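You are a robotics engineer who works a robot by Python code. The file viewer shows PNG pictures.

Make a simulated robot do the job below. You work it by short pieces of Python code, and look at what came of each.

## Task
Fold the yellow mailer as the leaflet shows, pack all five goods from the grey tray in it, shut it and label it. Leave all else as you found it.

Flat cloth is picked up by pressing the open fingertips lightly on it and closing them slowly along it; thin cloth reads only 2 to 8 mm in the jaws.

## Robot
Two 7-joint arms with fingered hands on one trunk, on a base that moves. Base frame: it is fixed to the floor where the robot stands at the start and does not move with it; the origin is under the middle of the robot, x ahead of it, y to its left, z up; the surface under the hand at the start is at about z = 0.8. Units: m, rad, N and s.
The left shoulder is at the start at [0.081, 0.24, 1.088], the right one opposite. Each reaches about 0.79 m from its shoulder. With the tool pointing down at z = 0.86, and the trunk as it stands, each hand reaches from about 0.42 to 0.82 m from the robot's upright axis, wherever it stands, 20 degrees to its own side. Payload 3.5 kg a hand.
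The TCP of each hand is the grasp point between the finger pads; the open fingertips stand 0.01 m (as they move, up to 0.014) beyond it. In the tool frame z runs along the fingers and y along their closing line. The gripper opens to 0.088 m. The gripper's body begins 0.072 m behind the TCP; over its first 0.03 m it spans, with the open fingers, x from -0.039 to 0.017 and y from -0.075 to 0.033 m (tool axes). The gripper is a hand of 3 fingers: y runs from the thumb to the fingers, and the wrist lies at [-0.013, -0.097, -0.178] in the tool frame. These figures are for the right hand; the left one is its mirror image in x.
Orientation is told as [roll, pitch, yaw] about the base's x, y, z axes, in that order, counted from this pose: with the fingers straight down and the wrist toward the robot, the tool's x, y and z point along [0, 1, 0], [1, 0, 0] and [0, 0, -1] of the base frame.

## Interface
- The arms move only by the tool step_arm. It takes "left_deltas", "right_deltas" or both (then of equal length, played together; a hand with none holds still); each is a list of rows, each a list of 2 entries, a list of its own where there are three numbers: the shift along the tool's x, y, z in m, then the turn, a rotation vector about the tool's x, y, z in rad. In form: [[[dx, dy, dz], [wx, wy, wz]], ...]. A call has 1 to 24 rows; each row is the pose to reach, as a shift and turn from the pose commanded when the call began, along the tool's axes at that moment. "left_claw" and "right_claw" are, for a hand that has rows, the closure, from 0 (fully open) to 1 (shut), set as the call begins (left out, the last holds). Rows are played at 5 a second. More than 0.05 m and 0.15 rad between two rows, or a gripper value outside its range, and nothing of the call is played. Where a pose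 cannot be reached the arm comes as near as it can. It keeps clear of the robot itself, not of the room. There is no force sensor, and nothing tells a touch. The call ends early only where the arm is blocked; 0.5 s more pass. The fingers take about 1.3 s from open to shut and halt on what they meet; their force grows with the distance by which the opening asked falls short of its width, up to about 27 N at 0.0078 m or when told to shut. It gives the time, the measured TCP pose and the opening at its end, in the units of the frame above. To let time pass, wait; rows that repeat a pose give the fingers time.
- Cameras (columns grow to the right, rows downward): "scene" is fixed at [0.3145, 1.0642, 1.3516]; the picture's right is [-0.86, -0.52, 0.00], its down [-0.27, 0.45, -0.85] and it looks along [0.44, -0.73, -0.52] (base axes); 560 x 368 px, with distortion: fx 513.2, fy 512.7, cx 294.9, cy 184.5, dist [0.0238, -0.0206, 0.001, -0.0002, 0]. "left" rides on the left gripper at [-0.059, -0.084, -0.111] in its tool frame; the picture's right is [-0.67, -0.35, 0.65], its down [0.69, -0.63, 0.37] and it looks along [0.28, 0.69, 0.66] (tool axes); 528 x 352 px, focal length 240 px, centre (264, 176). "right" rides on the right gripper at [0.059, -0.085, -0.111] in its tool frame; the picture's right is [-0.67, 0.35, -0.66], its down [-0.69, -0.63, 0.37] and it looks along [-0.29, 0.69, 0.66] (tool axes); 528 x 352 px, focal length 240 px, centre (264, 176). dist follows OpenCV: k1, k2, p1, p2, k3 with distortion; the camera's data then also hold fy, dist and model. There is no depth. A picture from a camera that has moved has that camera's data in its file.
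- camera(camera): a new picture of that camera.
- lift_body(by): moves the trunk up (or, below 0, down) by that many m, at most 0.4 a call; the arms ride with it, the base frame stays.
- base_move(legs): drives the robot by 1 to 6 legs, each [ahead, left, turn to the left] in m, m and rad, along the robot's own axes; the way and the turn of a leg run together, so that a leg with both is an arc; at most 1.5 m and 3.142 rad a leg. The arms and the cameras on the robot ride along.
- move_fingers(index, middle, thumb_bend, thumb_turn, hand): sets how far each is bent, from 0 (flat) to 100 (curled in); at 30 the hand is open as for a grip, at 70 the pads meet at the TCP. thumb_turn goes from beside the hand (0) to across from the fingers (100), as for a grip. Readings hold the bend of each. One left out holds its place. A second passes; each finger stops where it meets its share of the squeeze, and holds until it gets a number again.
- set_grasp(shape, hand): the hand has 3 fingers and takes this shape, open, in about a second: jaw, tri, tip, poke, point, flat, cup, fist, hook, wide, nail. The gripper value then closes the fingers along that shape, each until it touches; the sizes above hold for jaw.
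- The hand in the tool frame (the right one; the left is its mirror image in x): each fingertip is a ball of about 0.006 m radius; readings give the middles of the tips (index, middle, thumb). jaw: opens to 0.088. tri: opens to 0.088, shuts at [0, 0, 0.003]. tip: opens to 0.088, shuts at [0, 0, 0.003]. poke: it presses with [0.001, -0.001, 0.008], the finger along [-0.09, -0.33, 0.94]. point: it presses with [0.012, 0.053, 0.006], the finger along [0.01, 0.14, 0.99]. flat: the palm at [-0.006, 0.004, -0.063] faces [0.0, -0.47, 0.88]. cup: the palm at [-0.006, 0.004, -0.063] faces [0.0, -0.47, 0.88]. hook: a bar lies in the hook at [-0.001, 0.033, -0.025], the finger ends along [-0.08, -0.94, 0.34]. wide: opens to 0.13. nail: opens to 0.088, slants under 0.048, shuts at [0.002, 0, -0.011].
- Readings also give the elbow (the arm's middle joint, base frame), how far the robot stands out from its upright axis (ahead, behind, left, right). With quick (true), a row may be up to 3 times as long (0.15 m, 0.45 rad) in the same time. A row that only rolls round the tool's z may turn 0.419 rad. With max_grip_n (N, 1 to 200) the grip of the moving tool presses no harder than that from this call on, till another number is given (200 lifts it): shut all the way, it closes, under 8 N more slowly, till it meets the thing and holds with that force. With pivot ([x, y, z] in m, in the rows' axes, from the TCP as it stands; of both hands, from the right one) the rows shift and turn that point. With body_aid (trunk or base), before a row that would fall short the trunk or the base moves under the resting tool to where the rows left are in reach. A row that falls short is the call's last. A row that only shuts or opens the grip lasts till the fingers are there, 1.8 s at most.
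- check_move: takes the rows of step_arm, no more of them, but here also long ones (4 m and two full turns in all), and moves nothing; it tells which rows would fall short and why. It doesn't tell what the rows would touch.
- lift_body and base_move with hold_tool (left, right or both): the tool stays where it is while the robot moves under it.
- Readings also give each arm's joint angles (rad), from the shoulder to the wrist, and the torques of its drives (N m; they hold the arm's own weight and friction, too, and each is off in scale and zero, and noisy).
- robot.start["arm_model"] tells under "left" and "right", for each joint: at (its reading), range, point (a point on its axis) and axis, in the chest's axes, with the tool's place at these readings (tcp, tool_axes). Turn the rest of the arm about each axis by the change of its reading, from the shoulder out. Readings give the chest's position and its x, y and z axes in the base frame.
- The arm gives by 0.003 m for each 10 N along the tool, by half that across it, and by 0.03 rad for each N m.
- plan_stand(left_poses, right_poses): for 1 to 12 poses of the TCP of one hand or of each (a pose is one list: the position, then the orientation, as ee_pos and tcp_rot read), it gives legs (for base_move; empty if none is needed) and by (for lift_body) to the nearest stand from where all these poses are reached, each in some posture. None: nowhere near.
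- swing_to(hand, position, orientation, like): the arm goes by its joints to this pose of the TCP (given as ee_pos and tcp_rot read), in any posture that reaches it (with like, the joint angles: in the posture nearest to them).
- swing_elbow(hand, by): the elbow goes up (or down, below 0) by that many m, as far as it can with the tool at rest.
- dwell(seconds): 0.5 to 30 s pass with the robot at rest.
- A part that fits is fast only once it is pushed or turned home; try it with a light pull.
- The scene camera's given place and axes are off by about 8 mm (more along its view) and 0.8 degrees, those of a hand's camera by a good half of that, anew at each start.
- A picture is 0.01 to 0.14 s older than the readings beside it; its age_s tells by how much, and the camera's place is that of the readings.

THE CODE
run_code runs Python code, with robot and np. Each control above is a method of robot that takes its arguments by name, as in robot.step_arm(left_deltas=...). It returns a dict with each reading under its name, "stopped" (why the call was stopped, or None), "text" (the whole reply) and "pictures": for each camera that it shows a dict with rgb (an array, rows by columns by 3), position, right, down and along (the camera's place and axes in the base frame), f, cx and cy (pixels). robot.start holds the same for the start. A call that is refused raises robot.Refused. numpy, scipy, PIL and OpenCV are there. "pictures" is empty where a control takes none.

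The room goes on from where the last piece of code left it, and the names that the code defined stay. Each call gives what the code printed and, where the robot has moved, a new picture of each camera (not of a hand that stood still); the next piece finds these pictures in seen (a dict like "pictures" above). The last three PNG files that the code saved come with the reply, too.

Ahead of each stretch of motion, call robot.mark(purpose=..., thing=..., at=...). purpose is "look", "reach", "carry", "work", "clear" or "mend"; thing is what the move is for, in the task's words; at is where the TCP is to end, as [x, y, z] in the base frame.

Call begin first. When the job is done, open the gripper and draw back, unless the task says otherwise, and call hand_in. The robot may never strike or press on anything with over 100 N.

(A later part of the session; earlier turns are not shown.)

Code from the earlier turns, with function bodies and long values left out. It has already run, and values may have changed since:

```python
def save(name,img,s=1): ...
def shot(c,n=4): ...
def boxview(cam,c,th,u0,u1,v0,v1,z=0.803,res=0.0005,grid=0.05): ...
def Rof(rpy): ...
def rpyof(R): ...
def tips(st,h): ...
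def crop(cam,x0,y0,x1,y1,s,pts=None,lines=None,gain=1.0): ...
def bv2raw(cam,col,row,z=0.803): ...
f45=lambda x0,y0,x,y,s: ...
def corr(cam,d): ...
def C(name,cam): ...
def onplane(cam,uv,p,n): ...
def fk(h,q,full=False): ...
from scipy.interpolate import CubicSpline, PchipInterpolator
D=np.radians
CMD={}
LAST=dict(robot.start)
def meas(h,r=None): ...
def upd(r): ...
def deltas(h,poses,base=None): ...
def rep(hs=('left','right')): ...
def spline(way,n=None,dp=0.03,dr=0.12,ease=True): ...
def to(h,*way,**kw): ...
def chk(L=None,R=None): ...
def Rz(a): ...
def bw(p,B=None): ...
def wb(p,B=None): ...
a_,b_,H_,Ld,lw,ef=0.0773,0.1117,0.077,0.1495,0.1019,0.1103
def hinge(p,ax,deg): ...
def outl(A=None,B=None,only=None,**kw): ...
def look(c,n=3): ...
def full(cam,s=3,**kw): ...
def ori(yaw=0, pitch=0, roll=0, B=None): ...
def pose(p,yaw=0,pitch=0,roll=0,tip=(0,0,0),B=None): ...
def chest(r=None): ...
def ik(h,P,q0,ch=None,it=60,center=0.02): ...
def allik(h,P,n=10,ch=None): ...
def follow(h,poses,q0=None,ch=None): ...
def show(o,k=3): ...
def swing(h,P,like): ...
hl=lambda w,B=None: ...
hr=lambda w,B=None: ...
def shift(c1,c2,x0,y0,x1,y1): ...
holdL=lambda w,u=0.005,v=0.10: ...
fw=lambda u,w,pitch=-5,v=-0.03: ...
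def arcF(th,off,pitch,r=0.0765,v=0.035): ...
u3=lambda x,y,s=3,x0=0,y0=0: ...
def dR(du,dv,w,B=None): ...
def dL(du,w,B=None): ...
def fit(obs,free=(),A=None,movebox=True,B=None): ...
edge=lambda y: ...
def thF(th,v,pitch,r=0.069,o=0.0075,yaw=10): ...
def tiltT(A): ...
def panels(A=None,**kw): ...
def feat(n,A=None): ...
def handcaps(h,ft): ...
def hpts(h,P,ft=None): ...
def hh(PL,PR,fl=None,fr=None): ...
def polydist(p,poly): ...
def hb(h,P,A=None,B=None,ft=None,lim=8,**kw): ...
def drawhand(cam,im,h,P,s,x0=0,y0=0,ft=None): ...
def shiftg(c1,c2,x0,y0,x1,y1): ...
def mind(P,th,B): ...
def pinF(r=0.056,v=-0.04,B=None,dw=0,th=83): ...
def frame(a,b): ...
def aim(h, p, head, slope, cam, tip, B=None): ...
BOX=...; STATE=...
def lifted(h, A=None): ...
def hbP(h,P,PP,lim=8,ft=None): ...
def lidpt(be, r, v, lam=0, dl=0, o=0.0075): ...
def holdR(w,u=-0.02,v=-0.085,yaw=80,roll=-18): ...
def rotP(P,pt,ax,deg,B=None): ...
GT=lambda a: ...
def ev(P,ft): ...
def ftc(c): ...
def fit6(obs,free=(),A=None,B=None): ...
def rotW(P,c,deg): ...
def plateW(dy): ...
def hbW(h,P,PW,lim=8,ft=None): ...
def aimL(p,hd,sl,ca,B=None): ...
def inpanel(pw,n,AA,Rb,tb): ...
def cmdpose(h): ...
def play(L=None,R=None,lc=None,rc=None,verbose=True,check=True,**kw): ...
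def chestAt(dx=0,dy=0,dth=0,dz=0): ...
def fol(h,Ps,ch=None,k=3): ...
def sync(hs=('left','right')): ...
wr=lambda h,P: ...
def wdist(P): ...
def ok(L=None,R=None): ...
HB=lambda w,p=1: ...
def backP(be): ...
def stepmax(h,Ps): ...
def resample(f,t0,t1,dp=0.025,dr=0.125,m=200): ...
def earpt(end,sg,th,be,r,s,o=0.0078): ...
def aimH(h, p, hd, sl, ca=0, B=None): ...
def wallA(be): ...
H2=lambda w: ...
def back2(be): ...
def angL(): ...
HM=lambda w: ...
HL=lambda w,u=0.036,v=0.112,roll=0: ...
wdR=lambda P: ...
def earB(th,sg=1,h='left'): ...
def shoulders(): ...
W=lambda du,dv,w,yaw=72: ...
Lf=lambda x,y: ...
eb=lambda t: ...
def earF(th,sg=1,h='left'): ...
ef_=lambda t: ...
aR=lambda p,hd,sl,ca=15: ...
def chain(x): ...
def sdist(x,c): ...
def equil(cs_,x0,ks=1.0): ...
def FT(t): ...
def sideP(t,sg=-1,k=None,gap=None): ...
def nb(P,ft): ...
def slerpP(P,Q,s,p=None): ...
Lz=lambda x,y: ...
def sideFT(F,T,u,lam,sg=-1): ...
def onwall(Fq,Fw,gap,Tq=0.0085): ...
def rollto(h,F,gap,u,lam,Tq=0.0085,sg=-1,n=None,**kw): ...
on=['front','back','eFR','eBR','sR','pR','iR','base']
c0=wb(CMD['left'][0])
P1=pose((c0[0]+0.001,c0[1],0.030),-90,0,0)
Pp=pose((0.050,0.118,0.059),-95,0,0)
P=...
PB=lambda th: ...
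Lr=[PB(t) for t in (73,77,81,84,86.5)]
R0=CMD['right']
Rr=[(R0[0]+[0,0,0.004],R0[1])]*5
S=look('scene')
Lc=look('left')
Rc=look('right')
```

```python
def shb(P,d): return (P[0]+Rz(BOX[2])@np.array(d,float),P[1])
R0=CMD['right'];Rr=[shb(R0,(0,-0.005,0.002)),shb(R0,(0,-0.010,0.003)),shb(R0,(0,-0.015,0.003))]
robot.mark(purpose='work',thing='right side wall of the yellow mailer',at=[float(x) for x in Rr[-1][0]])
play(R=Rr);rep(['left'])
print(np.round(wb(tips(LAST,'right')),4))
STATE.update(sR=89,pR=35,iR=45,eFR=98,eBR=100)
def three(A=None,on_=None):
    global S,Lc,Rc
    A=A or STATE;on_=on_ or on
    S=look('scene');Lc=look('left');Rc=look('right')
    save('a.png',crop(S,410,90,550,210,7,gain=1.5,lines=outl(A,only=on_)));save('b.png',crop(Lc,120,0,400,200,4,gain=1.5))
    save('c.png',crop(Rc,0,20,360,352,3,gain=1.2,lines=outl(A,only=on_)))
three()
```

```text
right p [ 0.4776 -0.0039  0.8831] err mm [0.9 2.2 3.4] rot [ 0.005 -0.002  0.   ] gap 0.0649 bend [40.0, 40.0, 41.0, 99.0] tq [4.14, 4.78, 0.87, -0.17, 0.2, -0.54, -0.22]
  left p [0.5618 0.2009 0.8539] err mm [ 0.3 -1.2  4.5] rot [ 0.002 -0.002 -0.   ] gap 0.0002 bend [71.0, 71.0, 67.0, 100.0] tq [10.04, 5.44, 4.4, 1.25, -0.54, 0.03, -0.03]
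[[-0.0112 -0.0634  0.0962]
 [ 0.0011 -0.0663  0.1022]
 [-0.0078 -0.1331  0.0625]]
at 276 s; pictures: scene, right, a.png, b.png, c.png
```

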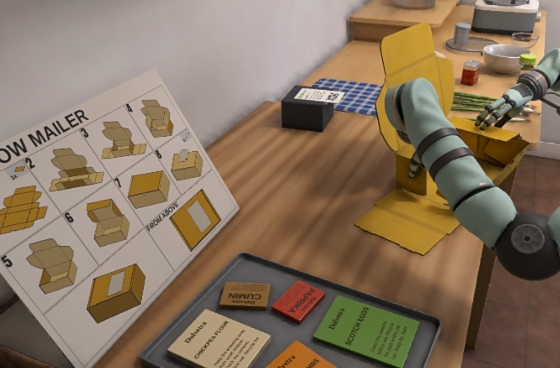

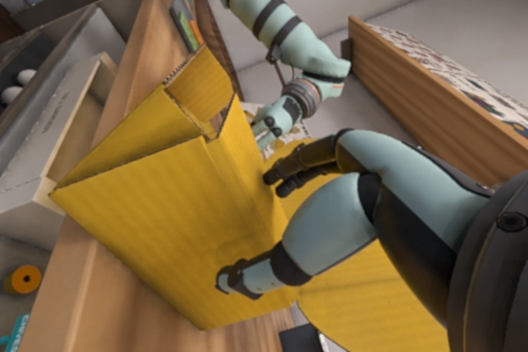

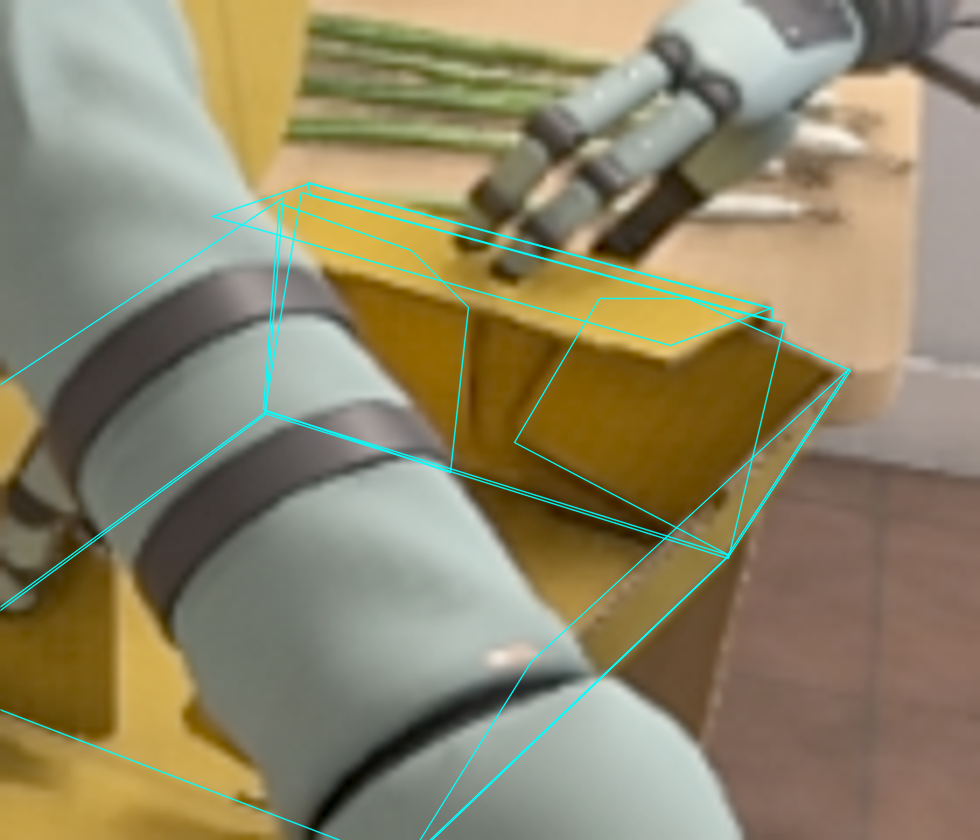

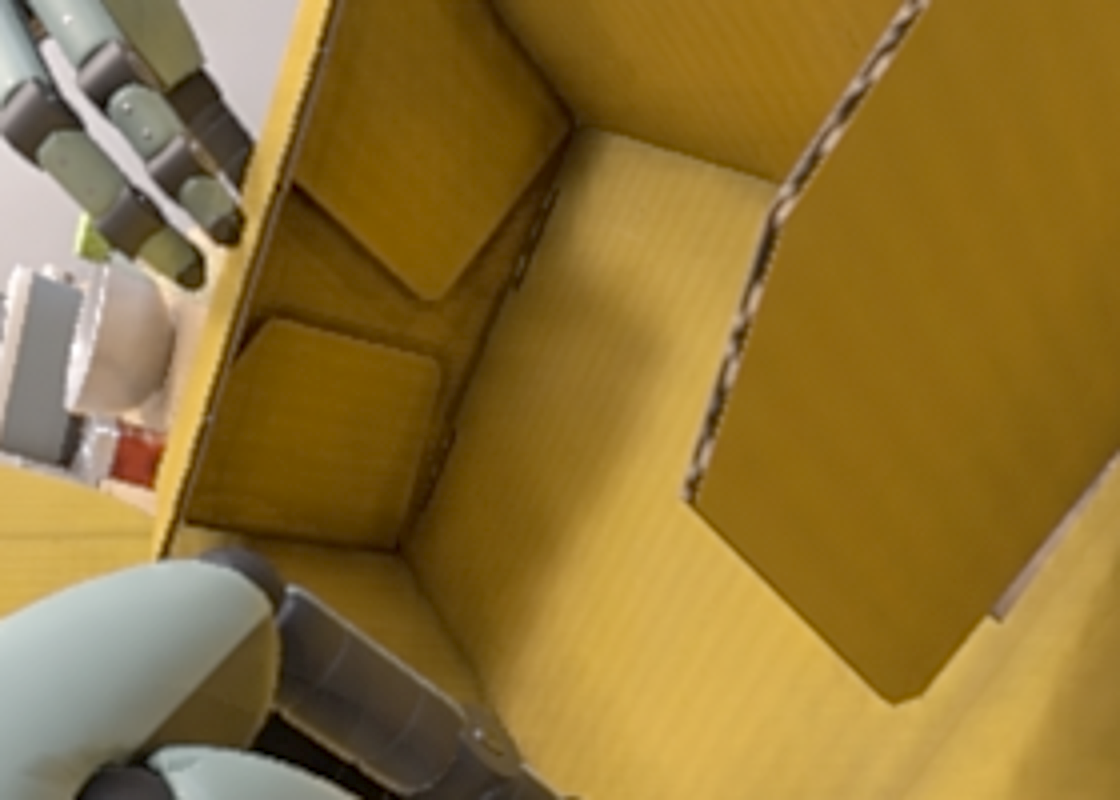

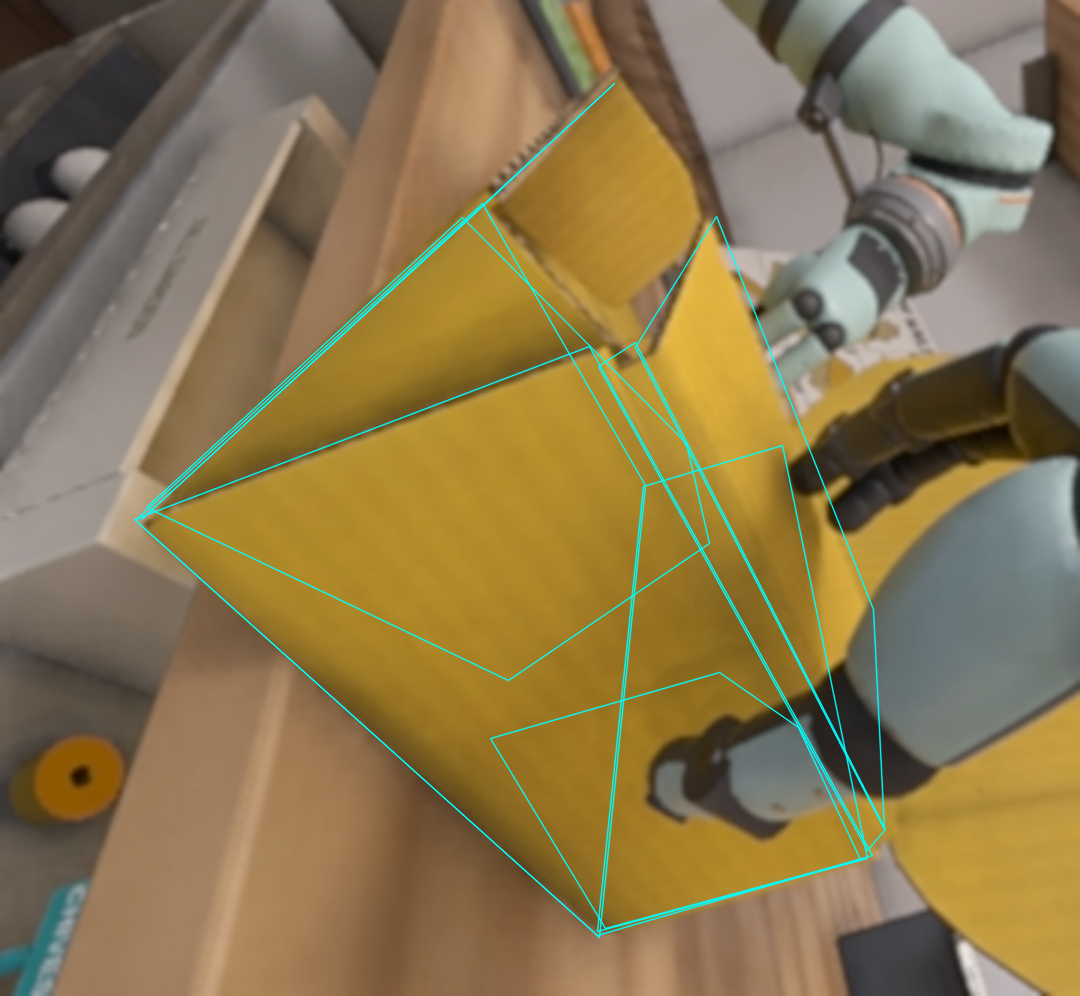

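```python
STATE.update(sR=92,pR=35,iR=43,eFR=100,eBR=102,back=84,front=73)
ixT=np.array(LAST['right_fingertips'][0]);print(LAST['right_fingertips'])
def Ryrl(yaw,rho,lam):
    y=np.array([np.cos(D(yaw))*np.cos(D(rho)),np.sin(D(yaw))*np.cos(D(rho)),np.sin(D(rho))])
    x0=np.array([-np.sin(D(yaw)),np.cos(D(yaw)),0]);z0=np.cross(x0,y)
    x=np.cos(D(lam))*x0+np.sin(D(lam))*z0;return np.stack([x,y,np.cross(x,y)],1)
def PF(F,yaw,rho,lam,tip=None):
    R=Rz(BOX[2])@Ryrl(yaw,rho,lam);return (bw(F)-R@(ixT if tip is None else tip),R)
Fc=wb(CMD['right'][0]+CMD['right'][1]@ixT);print('Fcmd',Fc)
print(np.round(Rz(-BOX[2])@CMD['right'][1],2));print(np.round(Ryrl(90,28.6,25),2))
ftO=np.array(LAST['right_fingertips']);ftO[2]=[0,-0.0725,-0.006]
K=np.array([[90,28.6,25],[68,17,23],[45,7,21],[26,6,20],[15,12,20],[14,19,20]]);fK=PchipInterpolator(np.arange(len(K)),K)
for t in np.arange(0,5.1,0.5):
    P=PF(Fc+[0,0,0.003],*fK(t));print(t,np.round(wb(P[0]+P[1]@ftO[2]),3),np.round(wb(P[0]+P[1]@ftO[1]),3),hb('right',P,STATE,ft=ftO,lim=12),round(wdR(P),3),hh(meas('left'),P) if False else '')
rows=[PF(Fc,*fK(t)) for t in resample(lambda t:PF(Fc,*fK(t)),0,5)]
print(len(rows),ok(R=rows))
```

```text
[[0.0048, 0.0383, 0.0046], [-0.0092, 0.0386, 0.0037], [0.0, -0.039, 0.0022]]
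Fcmd [-0.0117 -0.0657  0.0926]
[[-0.91 -0.    0.42]
 [ 0.2   0.88  0.43]
 [-0.37  0.48 -0.8 ]]
[[-0.91  0.    0.42]
 [ 0.2   0.88  0.43]
 [-0.37  0.48 -0.8 ]]
0.0 [-0.012 -0.169  0.053] [ 0.001 -0.069  0.102] {'iR:ix2': 6, 'iR:ix3': -4, 'iR:mid3': 2} 0.351 
0.5 [-0.032 -0.171  0.064] [ 0.    -0.07   0.102] {'iR:ix2': 6, 'iR:ix3': -4, 'iR:mid3': 2} 0.32 
1.0 [-0.052 -0.167  0.074] [-0.001 -0.072  0.102] {'iR:ix2': 6, 'iR:ix3': -4, 'iR:mid2': 12, 'iR:mid3': 3} 0.302 
1.5 [-0.073 -0.158  0.086] [-0.002 -0.073  0.102] {'iR:ix2': 5, 'iR:ix3': -4, 'iR:mid2': 11, 'iR:mid3': 3} 0.301 
2.0 [-0.09  -0.145  0.094] [-0.003 -0.075  0.101] {'iR:ix2': 5, 'iR:ix3': -4, 'iR:mid2': 11, 'iR:mid3': 3} 0.311 
2.5 [-0.103 -0.13   0.095] [-0.005 -0.076  0.101] {'iR:ix2': 5, 'iR:ix3': -4, 'iR:mid2': 11, 'iR:mid3': 3} 0.321 
3.0 [-0.111 -0.115  0.096] [-0.006 -0.077  0.101] {'iR:ix2': 5, 'iR:ix3': -4, 'iR:mid2': 11, 'iR:mid3': 3} 0.334 
3.5 [-0.117 -0.103  0.091] [-0.008 -0.078  0.101] {'iR:ix2': 5, 'iR:ix3': -4, 'iR:mid2': 12, 'iR:mid3': 3} 0.342 
4.0 [-0.118 -0.095  0.084] [-0.009 -0.078  0.101] {'iR:ix2': 5, 'iR:ix3': -4, 'iR:mid3': 3} 0.344 
4.5 [-0.118 -0.094  0.077] [-0.01  -0.078  0.101] {'iR:ix2': 5, 'iR:ix3': -4, 'iR:mid3': 3} 0.341 
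5.0 [-0.117 -0.093  0.071] [-0.01  -0.078  0.101] {'front:th2': 12, 'front:th3': 10, 'iR:ix2': 5, 'iR:ix3': -4, 'iR:mid3': 3} 0.337 
13 OK
at 276 s; pictures: scene
```

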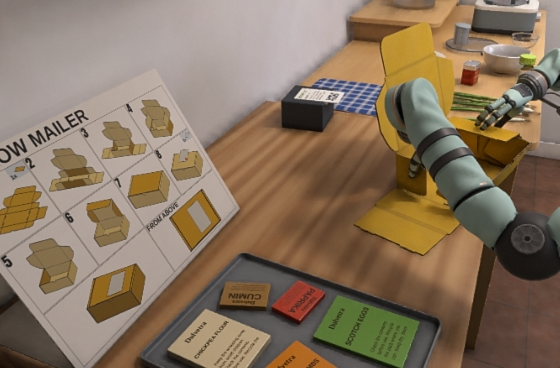

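```python
K=np.array([[90,28.6,25],[68,17,23],[45,7,21],[26,7,20],[16,14,20],[14,23,20]]);fK=PchipInterpolator(np.arange(len(K)),K)
g=lambda t:PF(Fc+np.array([0,-0.003,0.0005])*min(t/3,1),*fK(t))
rows=[g(t) for t in resample(g,0,5)]
print(hh(meas('left'),rows[-1],fr=ftO),hb('right',rows[-1],STATE,ft=ftO,lim=12))
robot.mark(purpose='reach',thing='front wall of the yellow mailer',at=[float(x) for x in rows[-1][0]])
upd(robot.move_fingers(thumb_bend=0,hand='right'));print(LAST['right_fingertips'],LAST['right_bend'])
play(R=rows);rep(['left'])
print(np.round(wb(tips(LAST,'right')),4),LAST['right_fingertips'])
three();save('c.png',full(Rc,2.4,lines=outl(STATE,only=on)))
```

```text
(132, 'palm', 'ix1') {'front:th2': 5, 'front:th3': 6, 'iR:ix2': 3, 'iR:ix3': -6, 'iR:mid2': 12, 'iR:mid3': 1}
[[0.0048, 0.0383, 0.0046], [-0.0092, 0.0386, 0.0037], [-0.0031, -0.064, -0.0064]] [40.0, 40.0, 1.0, 100.0]
  right p [0.4459 0.0239 0.8858] err mm [2.7 1.7 2.2] rot [-0.004 -0.01  -0.005] gap 0.0818 bend [49.0, 40.0, 0.0, 99.0] tq [5.92, 1.33, 3.1, 0.71, 0.15, 0.24, -0.12]
  left p [0.5633 0.2028 0.8517] err mm [1.8 0.7 2.3] rot [ 0.002 -0.002 -0.   ] gap 0.0002 bend [71.0, 71.0, 67.0, 100.0] tq [10.1, 5.69, 4.36, 1.6, -0.28, 0.05, 0.02]
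[[-0.0173 -0.0672  0.0928]
 [-0.0086 -0.0783  0.1016]
 [-0.1067 -0.0948  0.067 ]] [[0.0059, 0.03, 0.0036], [-0.0082, 0.0388, 0.0027], [-0.004, -0.066, -0.0073]]
at 280 s; pictures: scene, right, a.png, b.png, c.png
```

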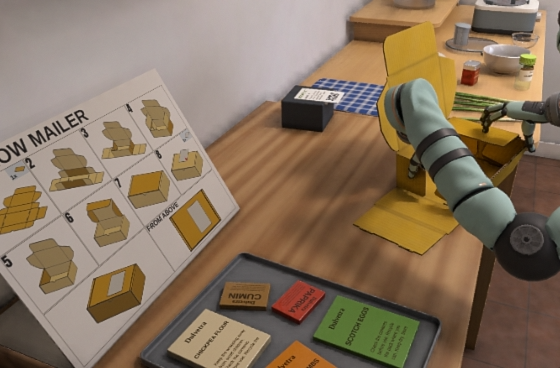

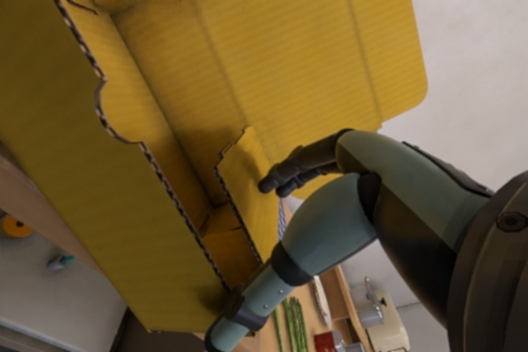

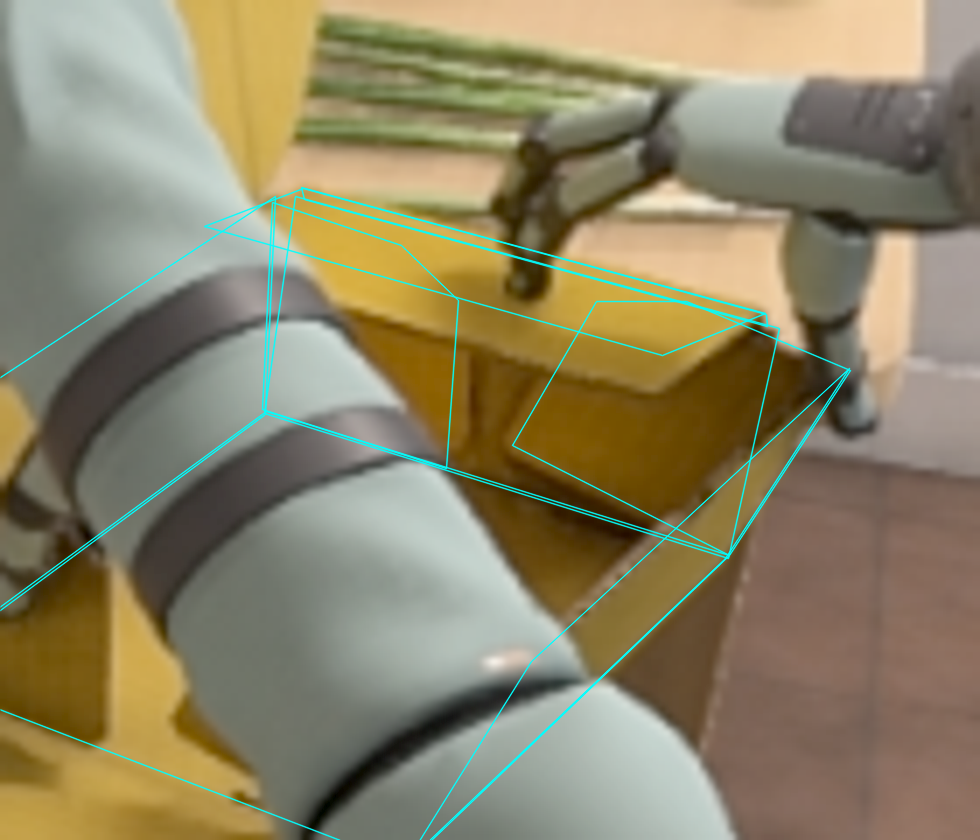

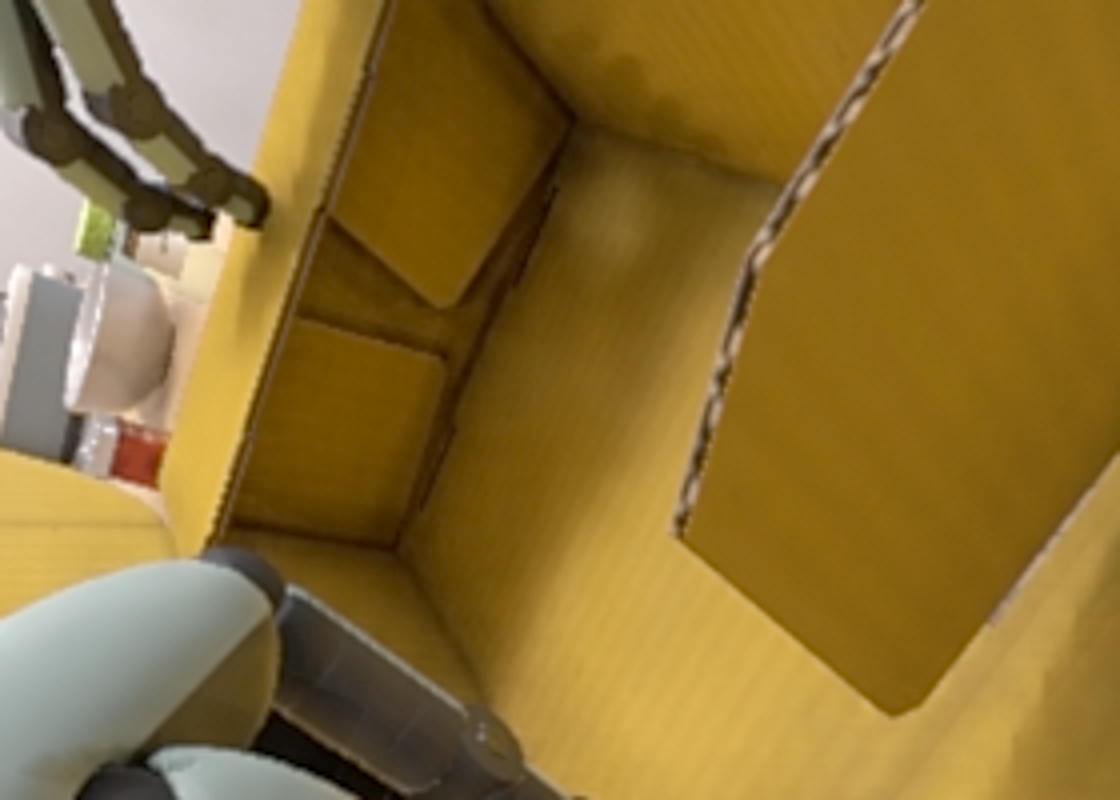

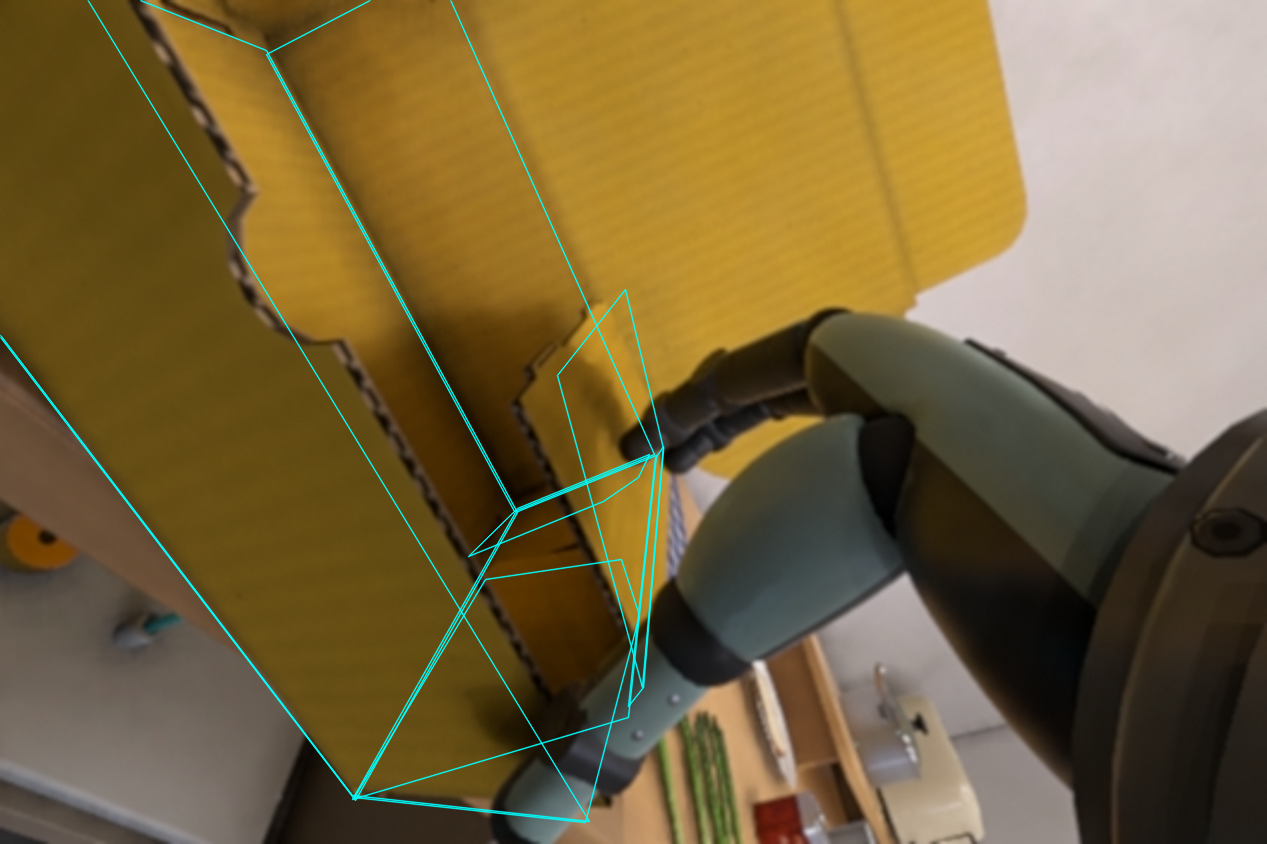

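```python
robot.mark(purpose='work',thing='front wall and right inner wall of the yellow mailer',at=[float(x) for x in CMD['right'][0]+[0,0,-0.012]])
upd(robot.move_fingers(thumb_bend=22,index=49,hand='right'));print(LAST['right_fingertips'],LAST['right_bend']);rep()
print(np.round(wb(tips(LAST,'right')),4))
STATE.update(front=83,iR=55)
three();save('c.png',full(Rc,2.4,lines=outl(STATE,only=on)))
```

```text
[[0.0066, 0.0265, 0.0035], [-0.0082, 0.0388, 0.0027], [-0.0029, -0.056, -0.0012]] [50.0, 40.0, 21.0, 99.0]
  left p [0.5629 0.201  0.8508] err mm [ 1.4 -1.1  1.4] rot [ 0.002 -0.002 -0.   ] gap 0.0002 bend [71.0, 71.0, 67.0, 100.0] tq [10.56, 5.87, 4.48, 1.96, -0.21, 0.04, 0.08]
  right p [0.4436 0.0241 0.884 ] err mm [0.4 1.9 0.4] rot [-0.002 -0.003 -0.   ] gap 0.0685 bend [50.0, 40.0, 21.0, 99.0] tq [6.35, 1.95, 3.14, 1.6, 0.2, 0.14, -0.15]
[[-0.0228 -0.0673  0.0893]
 [-0.0108 -0.0784  0.0995]
 [-0.0976 -0.0935  0.0639]]
at 283 s; pictures: scene, right, a.png, b.png, c.png
```

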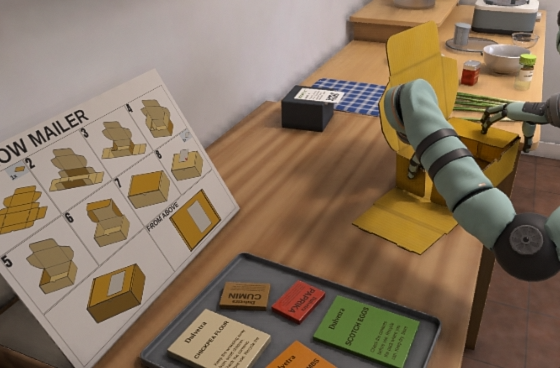

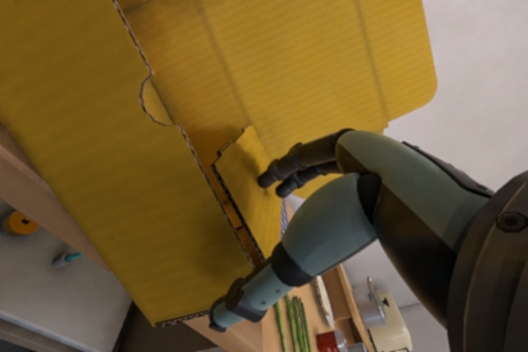

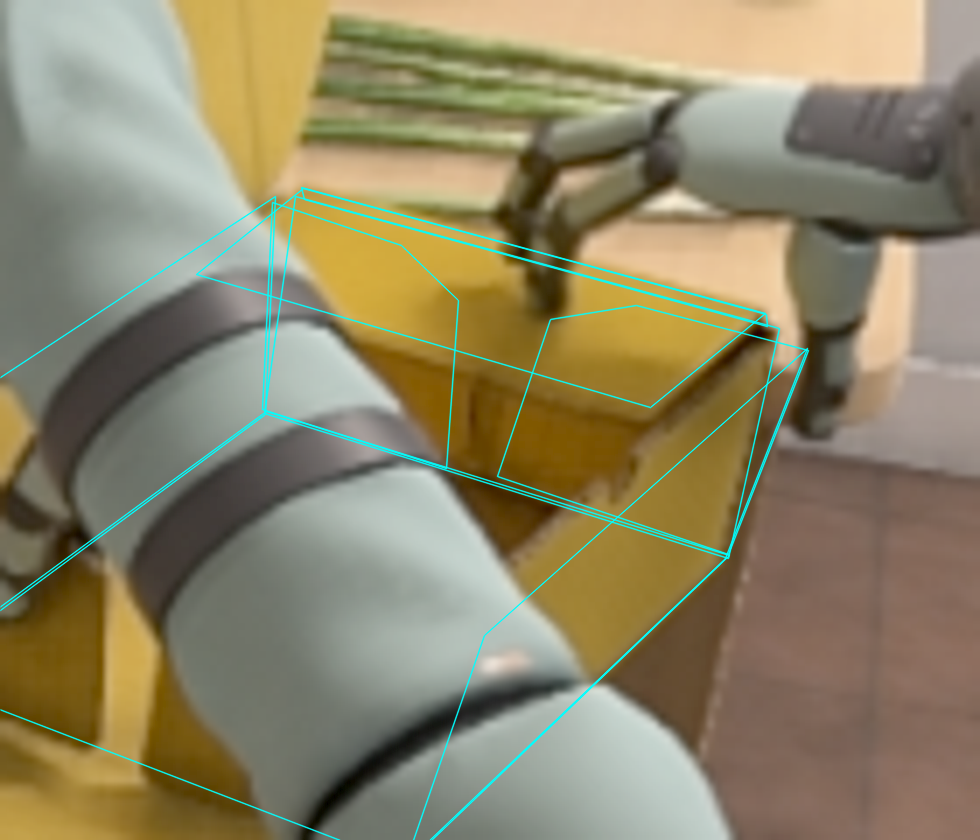

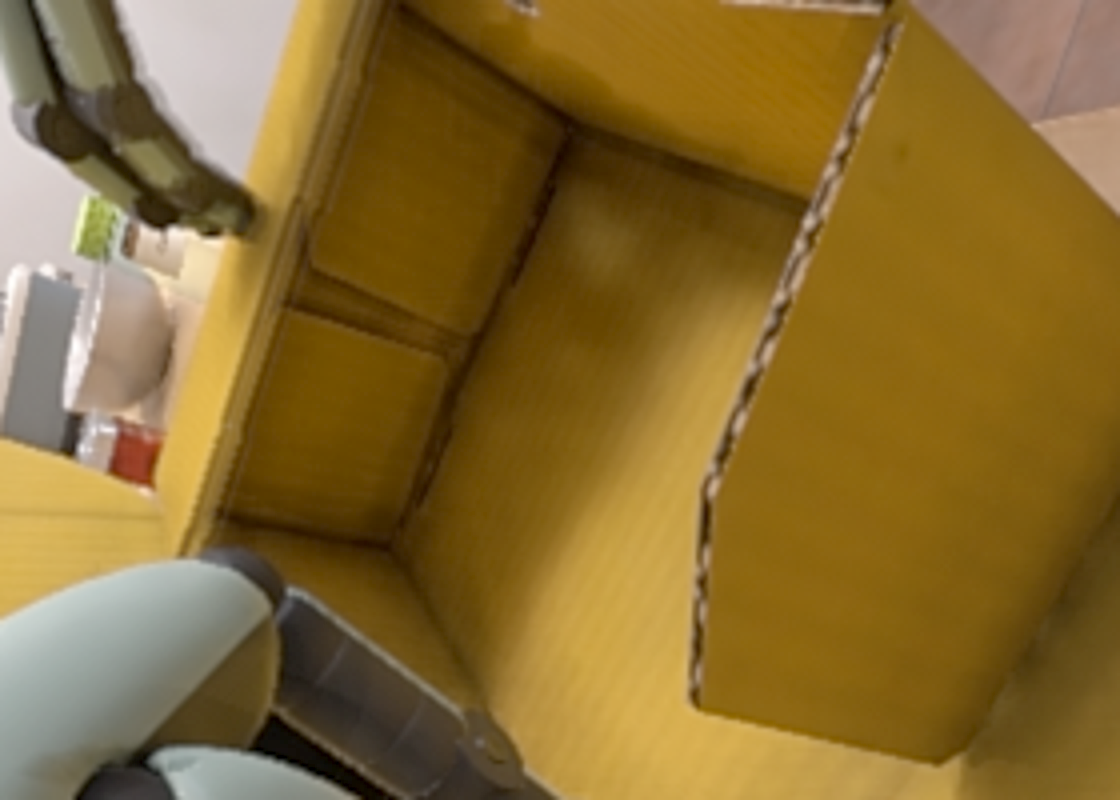

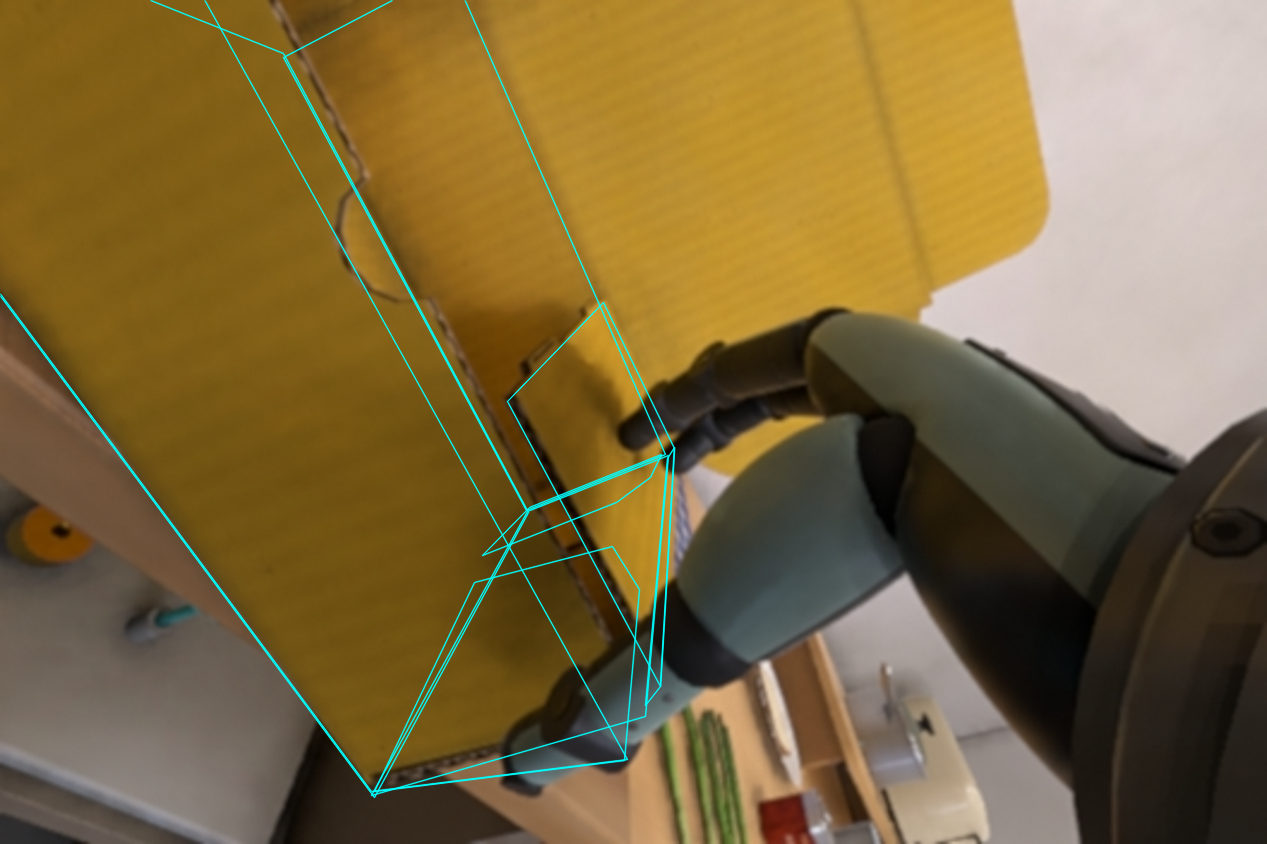

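```python
ixT=np.array([0.0063,0.027,0.0035]);thT=np.array([-0.003,-0.056,-0.0012])
Fc=wb(CMD['right'][0]+CMD['right'][1]@ixT);print(Fc)
def Fpsi(ps,u,r=0.0385,H=(-0.0045,0.086),sg=-1):
    q=H[0]-r*np.sin(D(ps))+0.007*np.cos(D(ps));w=H[1]+r*np.cos(D(ps))+0.007*np.sin(D(ps));return np.array([u,sg*(b_+q),w])
print(Fpsi(96,-0.0228))
rows=[PF(Fpsi(p,u),y,r,l) for p,u,y,r,l in ((104,-0.022,13,19,21),(112,-0.021,12,14,22),(120,-0.020,11,10,24),(128,-0.019,9,6,26))]
for P,i in zip(rows,(69,77,85,93)): print(np.round(wb(P[0]+P[1]@thT),4),hb('right',P,{**STATE,'front':87,'sR':90,'pR':45,'iR':i-8},lim=9))
play(R=rows);rep(['left']);print(np.round(wb(tips(LAST,'right')),4))
STATE.update(front=86,sR=90,pR=55,iR=73,eFR=92,eBR=92)
three();save('c.png',full(Rc,2.4,lines=outl(STATE,only=on)))
```

```text
[-0.0224 -0.0695  0.0892]
[-0.0228 -0.0682  0.0889]
[-0.0993 -0.0932  0.0638] {'iR:ix3': 2, 'iR:mid3': 8}
[-0.1002 -0.0927  0.0656] {'iR:ix3': 2, 'iR:mid3': 5}
[-0.1004 -0.0927  0.0664] {'iR:ix3': 2, 'iR:mid3': 3}
[-0.1004 -0.0918  0.0674] {'iR:ix3': 2, 'iR:mid3': 1}
  right p [0.4459 0.0235 0.8709] err mm [0.9 2.  0. ] rot [-0.001 -0.    -0.   ] gap 0.0708 bend [48.0, 40.0, 20.0, 99.0] tq [6.56, 2.52, 3.75, 1.29, 0.14, 0.15, -0.16]
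  left p [0.5628 0.2012 0.8505] err mm [ 1.3 -0.9  1.1] rot [ 0.003 -0.    -0.   ] gap 0.0002 bend [71.0, 71.0, 67.0, 100.0] tq [10.59, 6.32, 4.82, 2.06, -0.23, 0.08, 0.1]
[[-0.0167 -0.0683  0.0657]
 [-0.005  -0.0831  0.0761]
 [-0.0999 -0.0896  0.0674]]
at 284 s; pictures: scene, right, a.png, b.png, c.png
```

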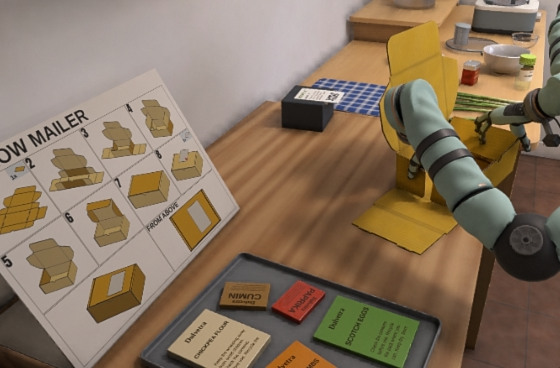

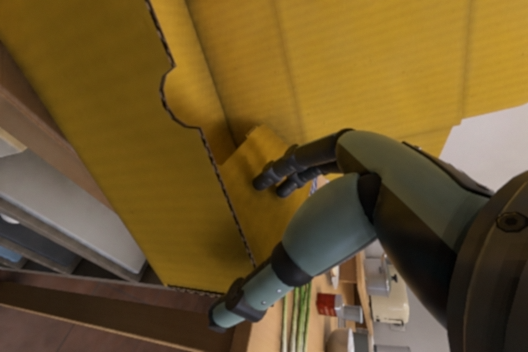

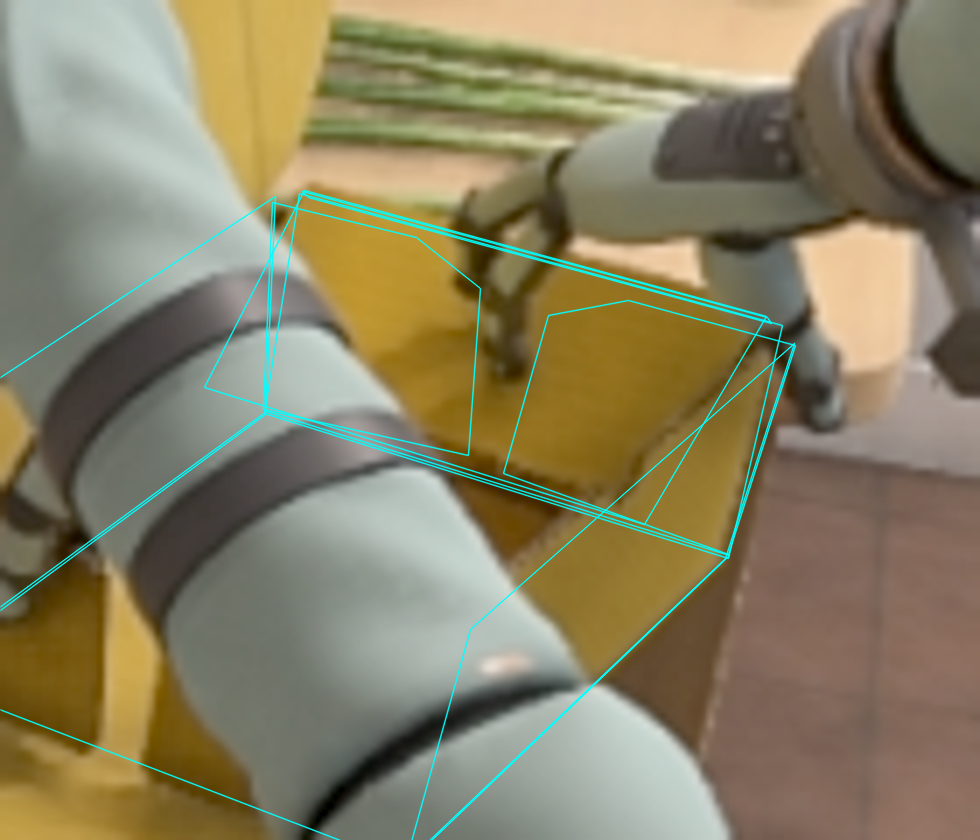

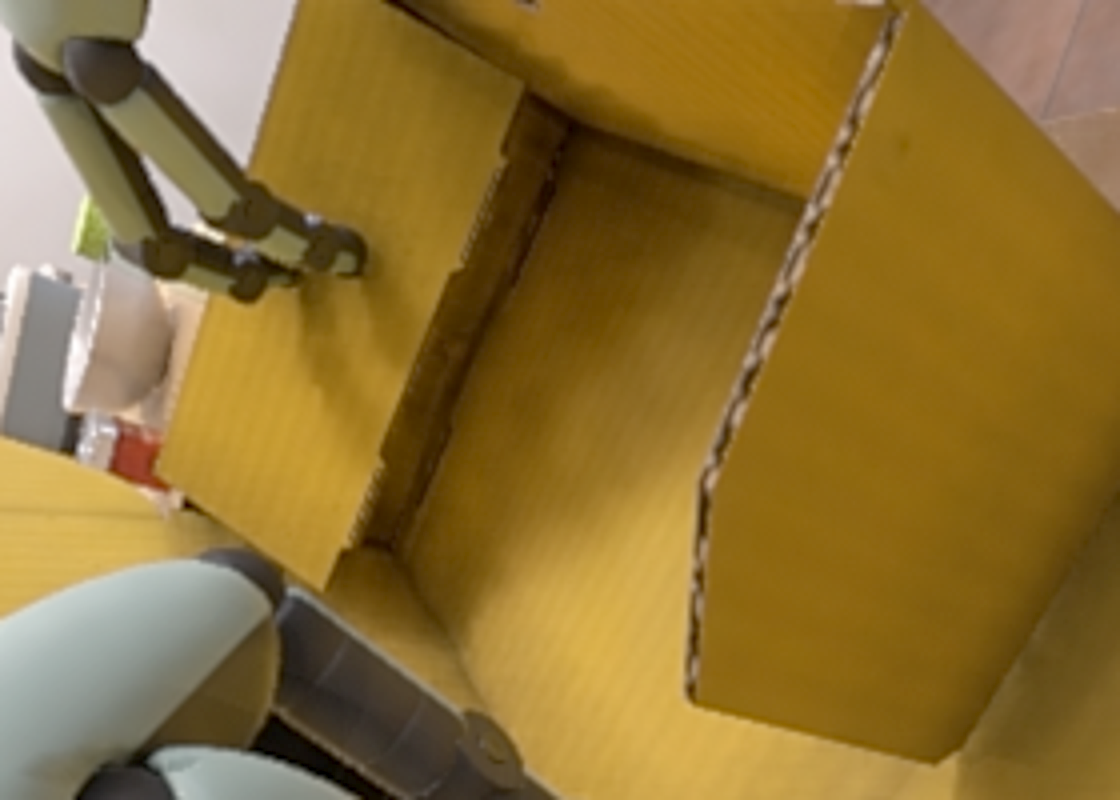

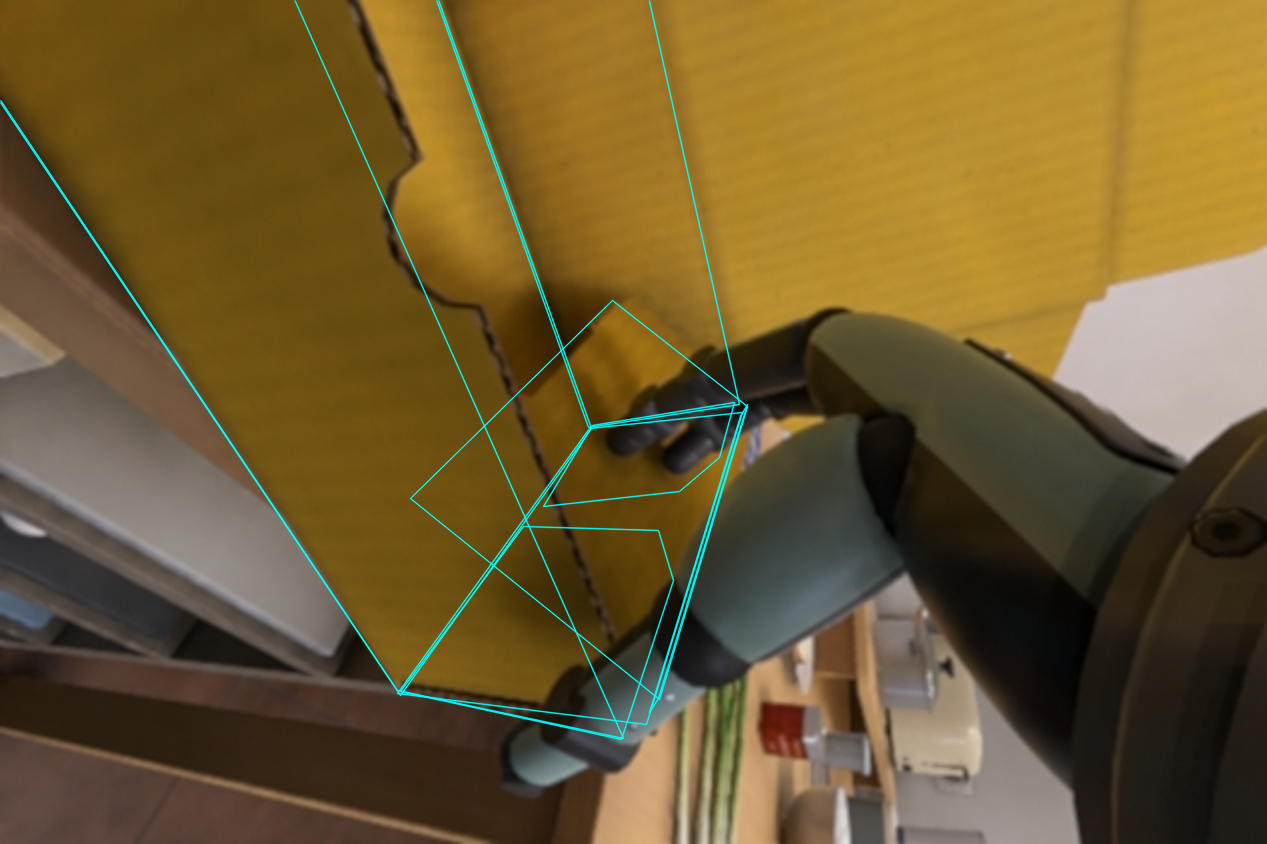

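```python
ixT=np.array(LAST['right_fingertips'][0]);Fc=wb(CMD['right'][0]+CMD['right'][1]@ixT);print(ixT,Fc)
ftO=np.array(LAST['right_fingertips']);ftO[2]=[-0.0035,-0.065,-0.007]
K=np.array([[9,6,26],[12,-12,26],[25,-24,24],[48,-24,21],[72,-10,18],[90,8,17]]);fK=PchipInterpolator(np.arange(len(K)),K)
g=lambda t:PF(Fc+np.array([0.003,-0.001,0.0])*t/5,*fK(t))
A={**STATE,'front':86}
for t in np.arange(0,5.1,0.5):
    P=g(t);print(t,np.round(wb(P[0]+P[1]@ftO[2]),3),hb('right',P,A,ft=ftO,lim=14),round(wdR(P),3),hh(meas('left'),P,fr=ftO)[0])
rows=[g(t) for t in resample(g,0,5,dr=0.135)];print(len(rows),ok(R=rows))
```

```text
[0.009  0.0289 0.0048] [-0.0172 -0.0704  0.0657]
0.0 [-0.11  -0.091  0.072] {'iR:ix2': 11, 'iR:ix3': 0, 'iR:mid2': 9, 'iR:mid3': -1} 0.382 114
0.5 [-0.107 -0.092  0.088] {'iR:ix2': 10, 'iR:ix3': 0, 'iR:mid2': 7, 'iR:mid3': -2} 0.4 110
1.0 [-0.102 -0.095  0.101] {'iR:ix2': 10, 'iR:ix3': 0, 'iR:mid2': 5, 'iR:mid3': -3} 0.416 107
1.5 [-0.094 -0.101  0.113] {'iR:ix2': 10, 'iR:ix3': 0, 'iR:mid2': 4, 'iR:mid3': -3} 0.431 103
2.0 [-0.085 -0.11   0.118] {'iR:ix2': 10, 'iR:ix3': 0, 'iR:mid2': 5, 'iR:mid3': -3} 0.434 102
2.5 [-0.076 -0.123  0.118] {'iR:ix2': 10, 'iR:ix3': 0, 'iR:mid2': 7, 'iR:mid3': -1} 0.423 103
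3.0 [-0.063 -0.135  0.118] {'iR:ix2': 11, 'iR:ix3': 0, 'iR:mid2': 10, 'iR:mid3': 1} 0.414 105
3.5 [-0.05  -0.148  0.111] {'iR:ix2': 11, 'iR:ix3': 0, 'iR:mid3': 4} 0.393 113
4.0 [-0.035 -0.159  0.097] {'iR:ix2': 11, 'iR:ix3': 0, 'iR:mid3': 7} 0.372 114
4.5 [-0.02  -0.165  0.083] {'iR:ix2': 11, 'iR:ix3': 0, 'iR:mid3': 10} 0.368 118
5.0 [-0.006 -0.166  0.067] {'iR:ix2': 10, 'iR:ix3': 0, 'iR:mid3': 12} 0.376 124
15 OK
at 284 s; pictures: scene
```

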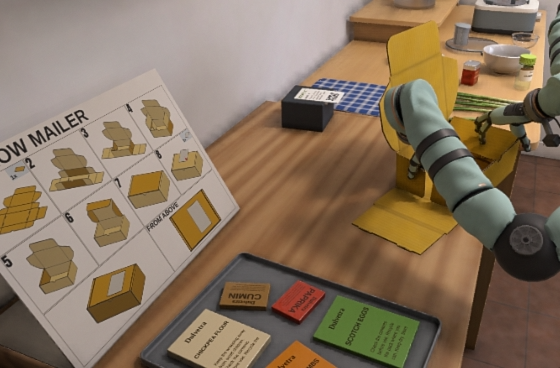

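```python
K=np.array([[9,6,26],[11,-10,28],[25,-18,26],[48,-17,22],[72,-7,18],[90,8,17]]);fK=PchipInterpolator(np.arange(len(K)),K)
for t in np.arange(0,5.1,0.5):
    P=g(t);print(t,np.round(wb(P[0]+P[1]@np.array(LAST['right_fingertips'][2])),3),hb('right',P,A,lim=14))
rows=[g(t) for t in resample(g,0,5,dr=0.135)]
robot.mark(purpose='work',thing='right inner wall of the yellow mailer',at=[float(x) for x in rows[-1][0]])
play(R=rows);rep(['left']);print(np.round(wb(tips(LAST,'right')),4),LAST['right_fingertips'])
STATE.update(front=82)
three();save('c.png',full(Rc,2.4,lines=outl(STATE,only=on)))
```

```text
0.0 [-0.1   -0.092  0.067] {'front:th2': 12, 'front:th3': 12, 'iR:ix2': 11, 'iR:ix3': 0, 'iR:mid2': 9, 'iR:mid3': -1}
0.5 [-0.099 -0.092  0.081] {'front:th3': 10, 'iR:ix2': 10, 'iR:ix3': 0, 'iR:mid2': 8, 'iR:mid3': -1}
1.0 [-0.095 -0.094  0.091] {'front:th3': 13, 'iR:ix2': 10, 'iR:ix3': 0, 'iR:mid2': 6, 'iR:mid3': -2}
1.5 [-0.09  -0.1    0.099] {'iR:ix2': 10, 'iR:ix3': 0, 'iR:mid2': 6, 'iR:mid3': -2}
2.0 [-0.083 -0.111  0.102] {'pR:th3': 13, 'iR:ix2': 10, 'iR:ix3': 0, 'iR:mid2': 7, 'iR:mid3': -1, 'iR:th3': 13}
2.5 [-0.074 -0.123  0.101] {'iR:ix2': 11, 'iR:ix3': 0, 'iR:mid2': 10, 'iR:mid3': 0}
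3.0 [-0.061 -0.135  0.1  ] {'iR:ix2': 11, 'iR:ix3': 0, 'iR:mid2': 13, 'iR:mid3': 2}
3.5 [-0.047 -0.146  0.095] {'iR:ix2': 11, 'iR:ix3': 0, 'iR:mid3': 5}
4.0 [-0.031 -0.153  0.085] {'iR:ix2': 11, 'iR:ix3': 0, 'iR:mid3': 7}
4.5 [-0.017 -0.157  0.075] {'iR:ix2': 11, 'iR:ix3': 0, 'iR:mid3': 10}
5.0 [-0.005 -0.157  0.063] {'iR:ix2': 10, 'iR:ix3': 0, 'iR:mid3': 12}
  right p [ 0.4798 -0.004   0.8693] err mm [0.6 1.3 0.5] rot [-0.001  0.003  0.004] gap 0.07 bend [48.0, 41.0, 20.0, 99.0] tq [6.53, 3.05, 3.17, 3.17, 0.13, 0.04, -0.14]
  left p [0.5627 0.2021 0.8511] err mm [1.2 0.  1.7] rot [ 0.003 -0.    -0.   ] gap 0.0002 bend [71.0, 71.0, 67.0, 100.0] tq [11.29, 6.08, 4.62, 1.99, -0.15, 0.07, 0.13]
[[-0.0145 -0.0704  0.0656]
 [ 0.0031 -0.0615  0.0744]
 [-0.004  -0.1553  0.0636]] [[0.0097, 0.0284, 0.0051], [-0.0094, 0.0384, 0.003], [-0.0029, -0.056, -0.0012]]
at 287 s; pictures: scene, right, a.png, b.png, c.png
```

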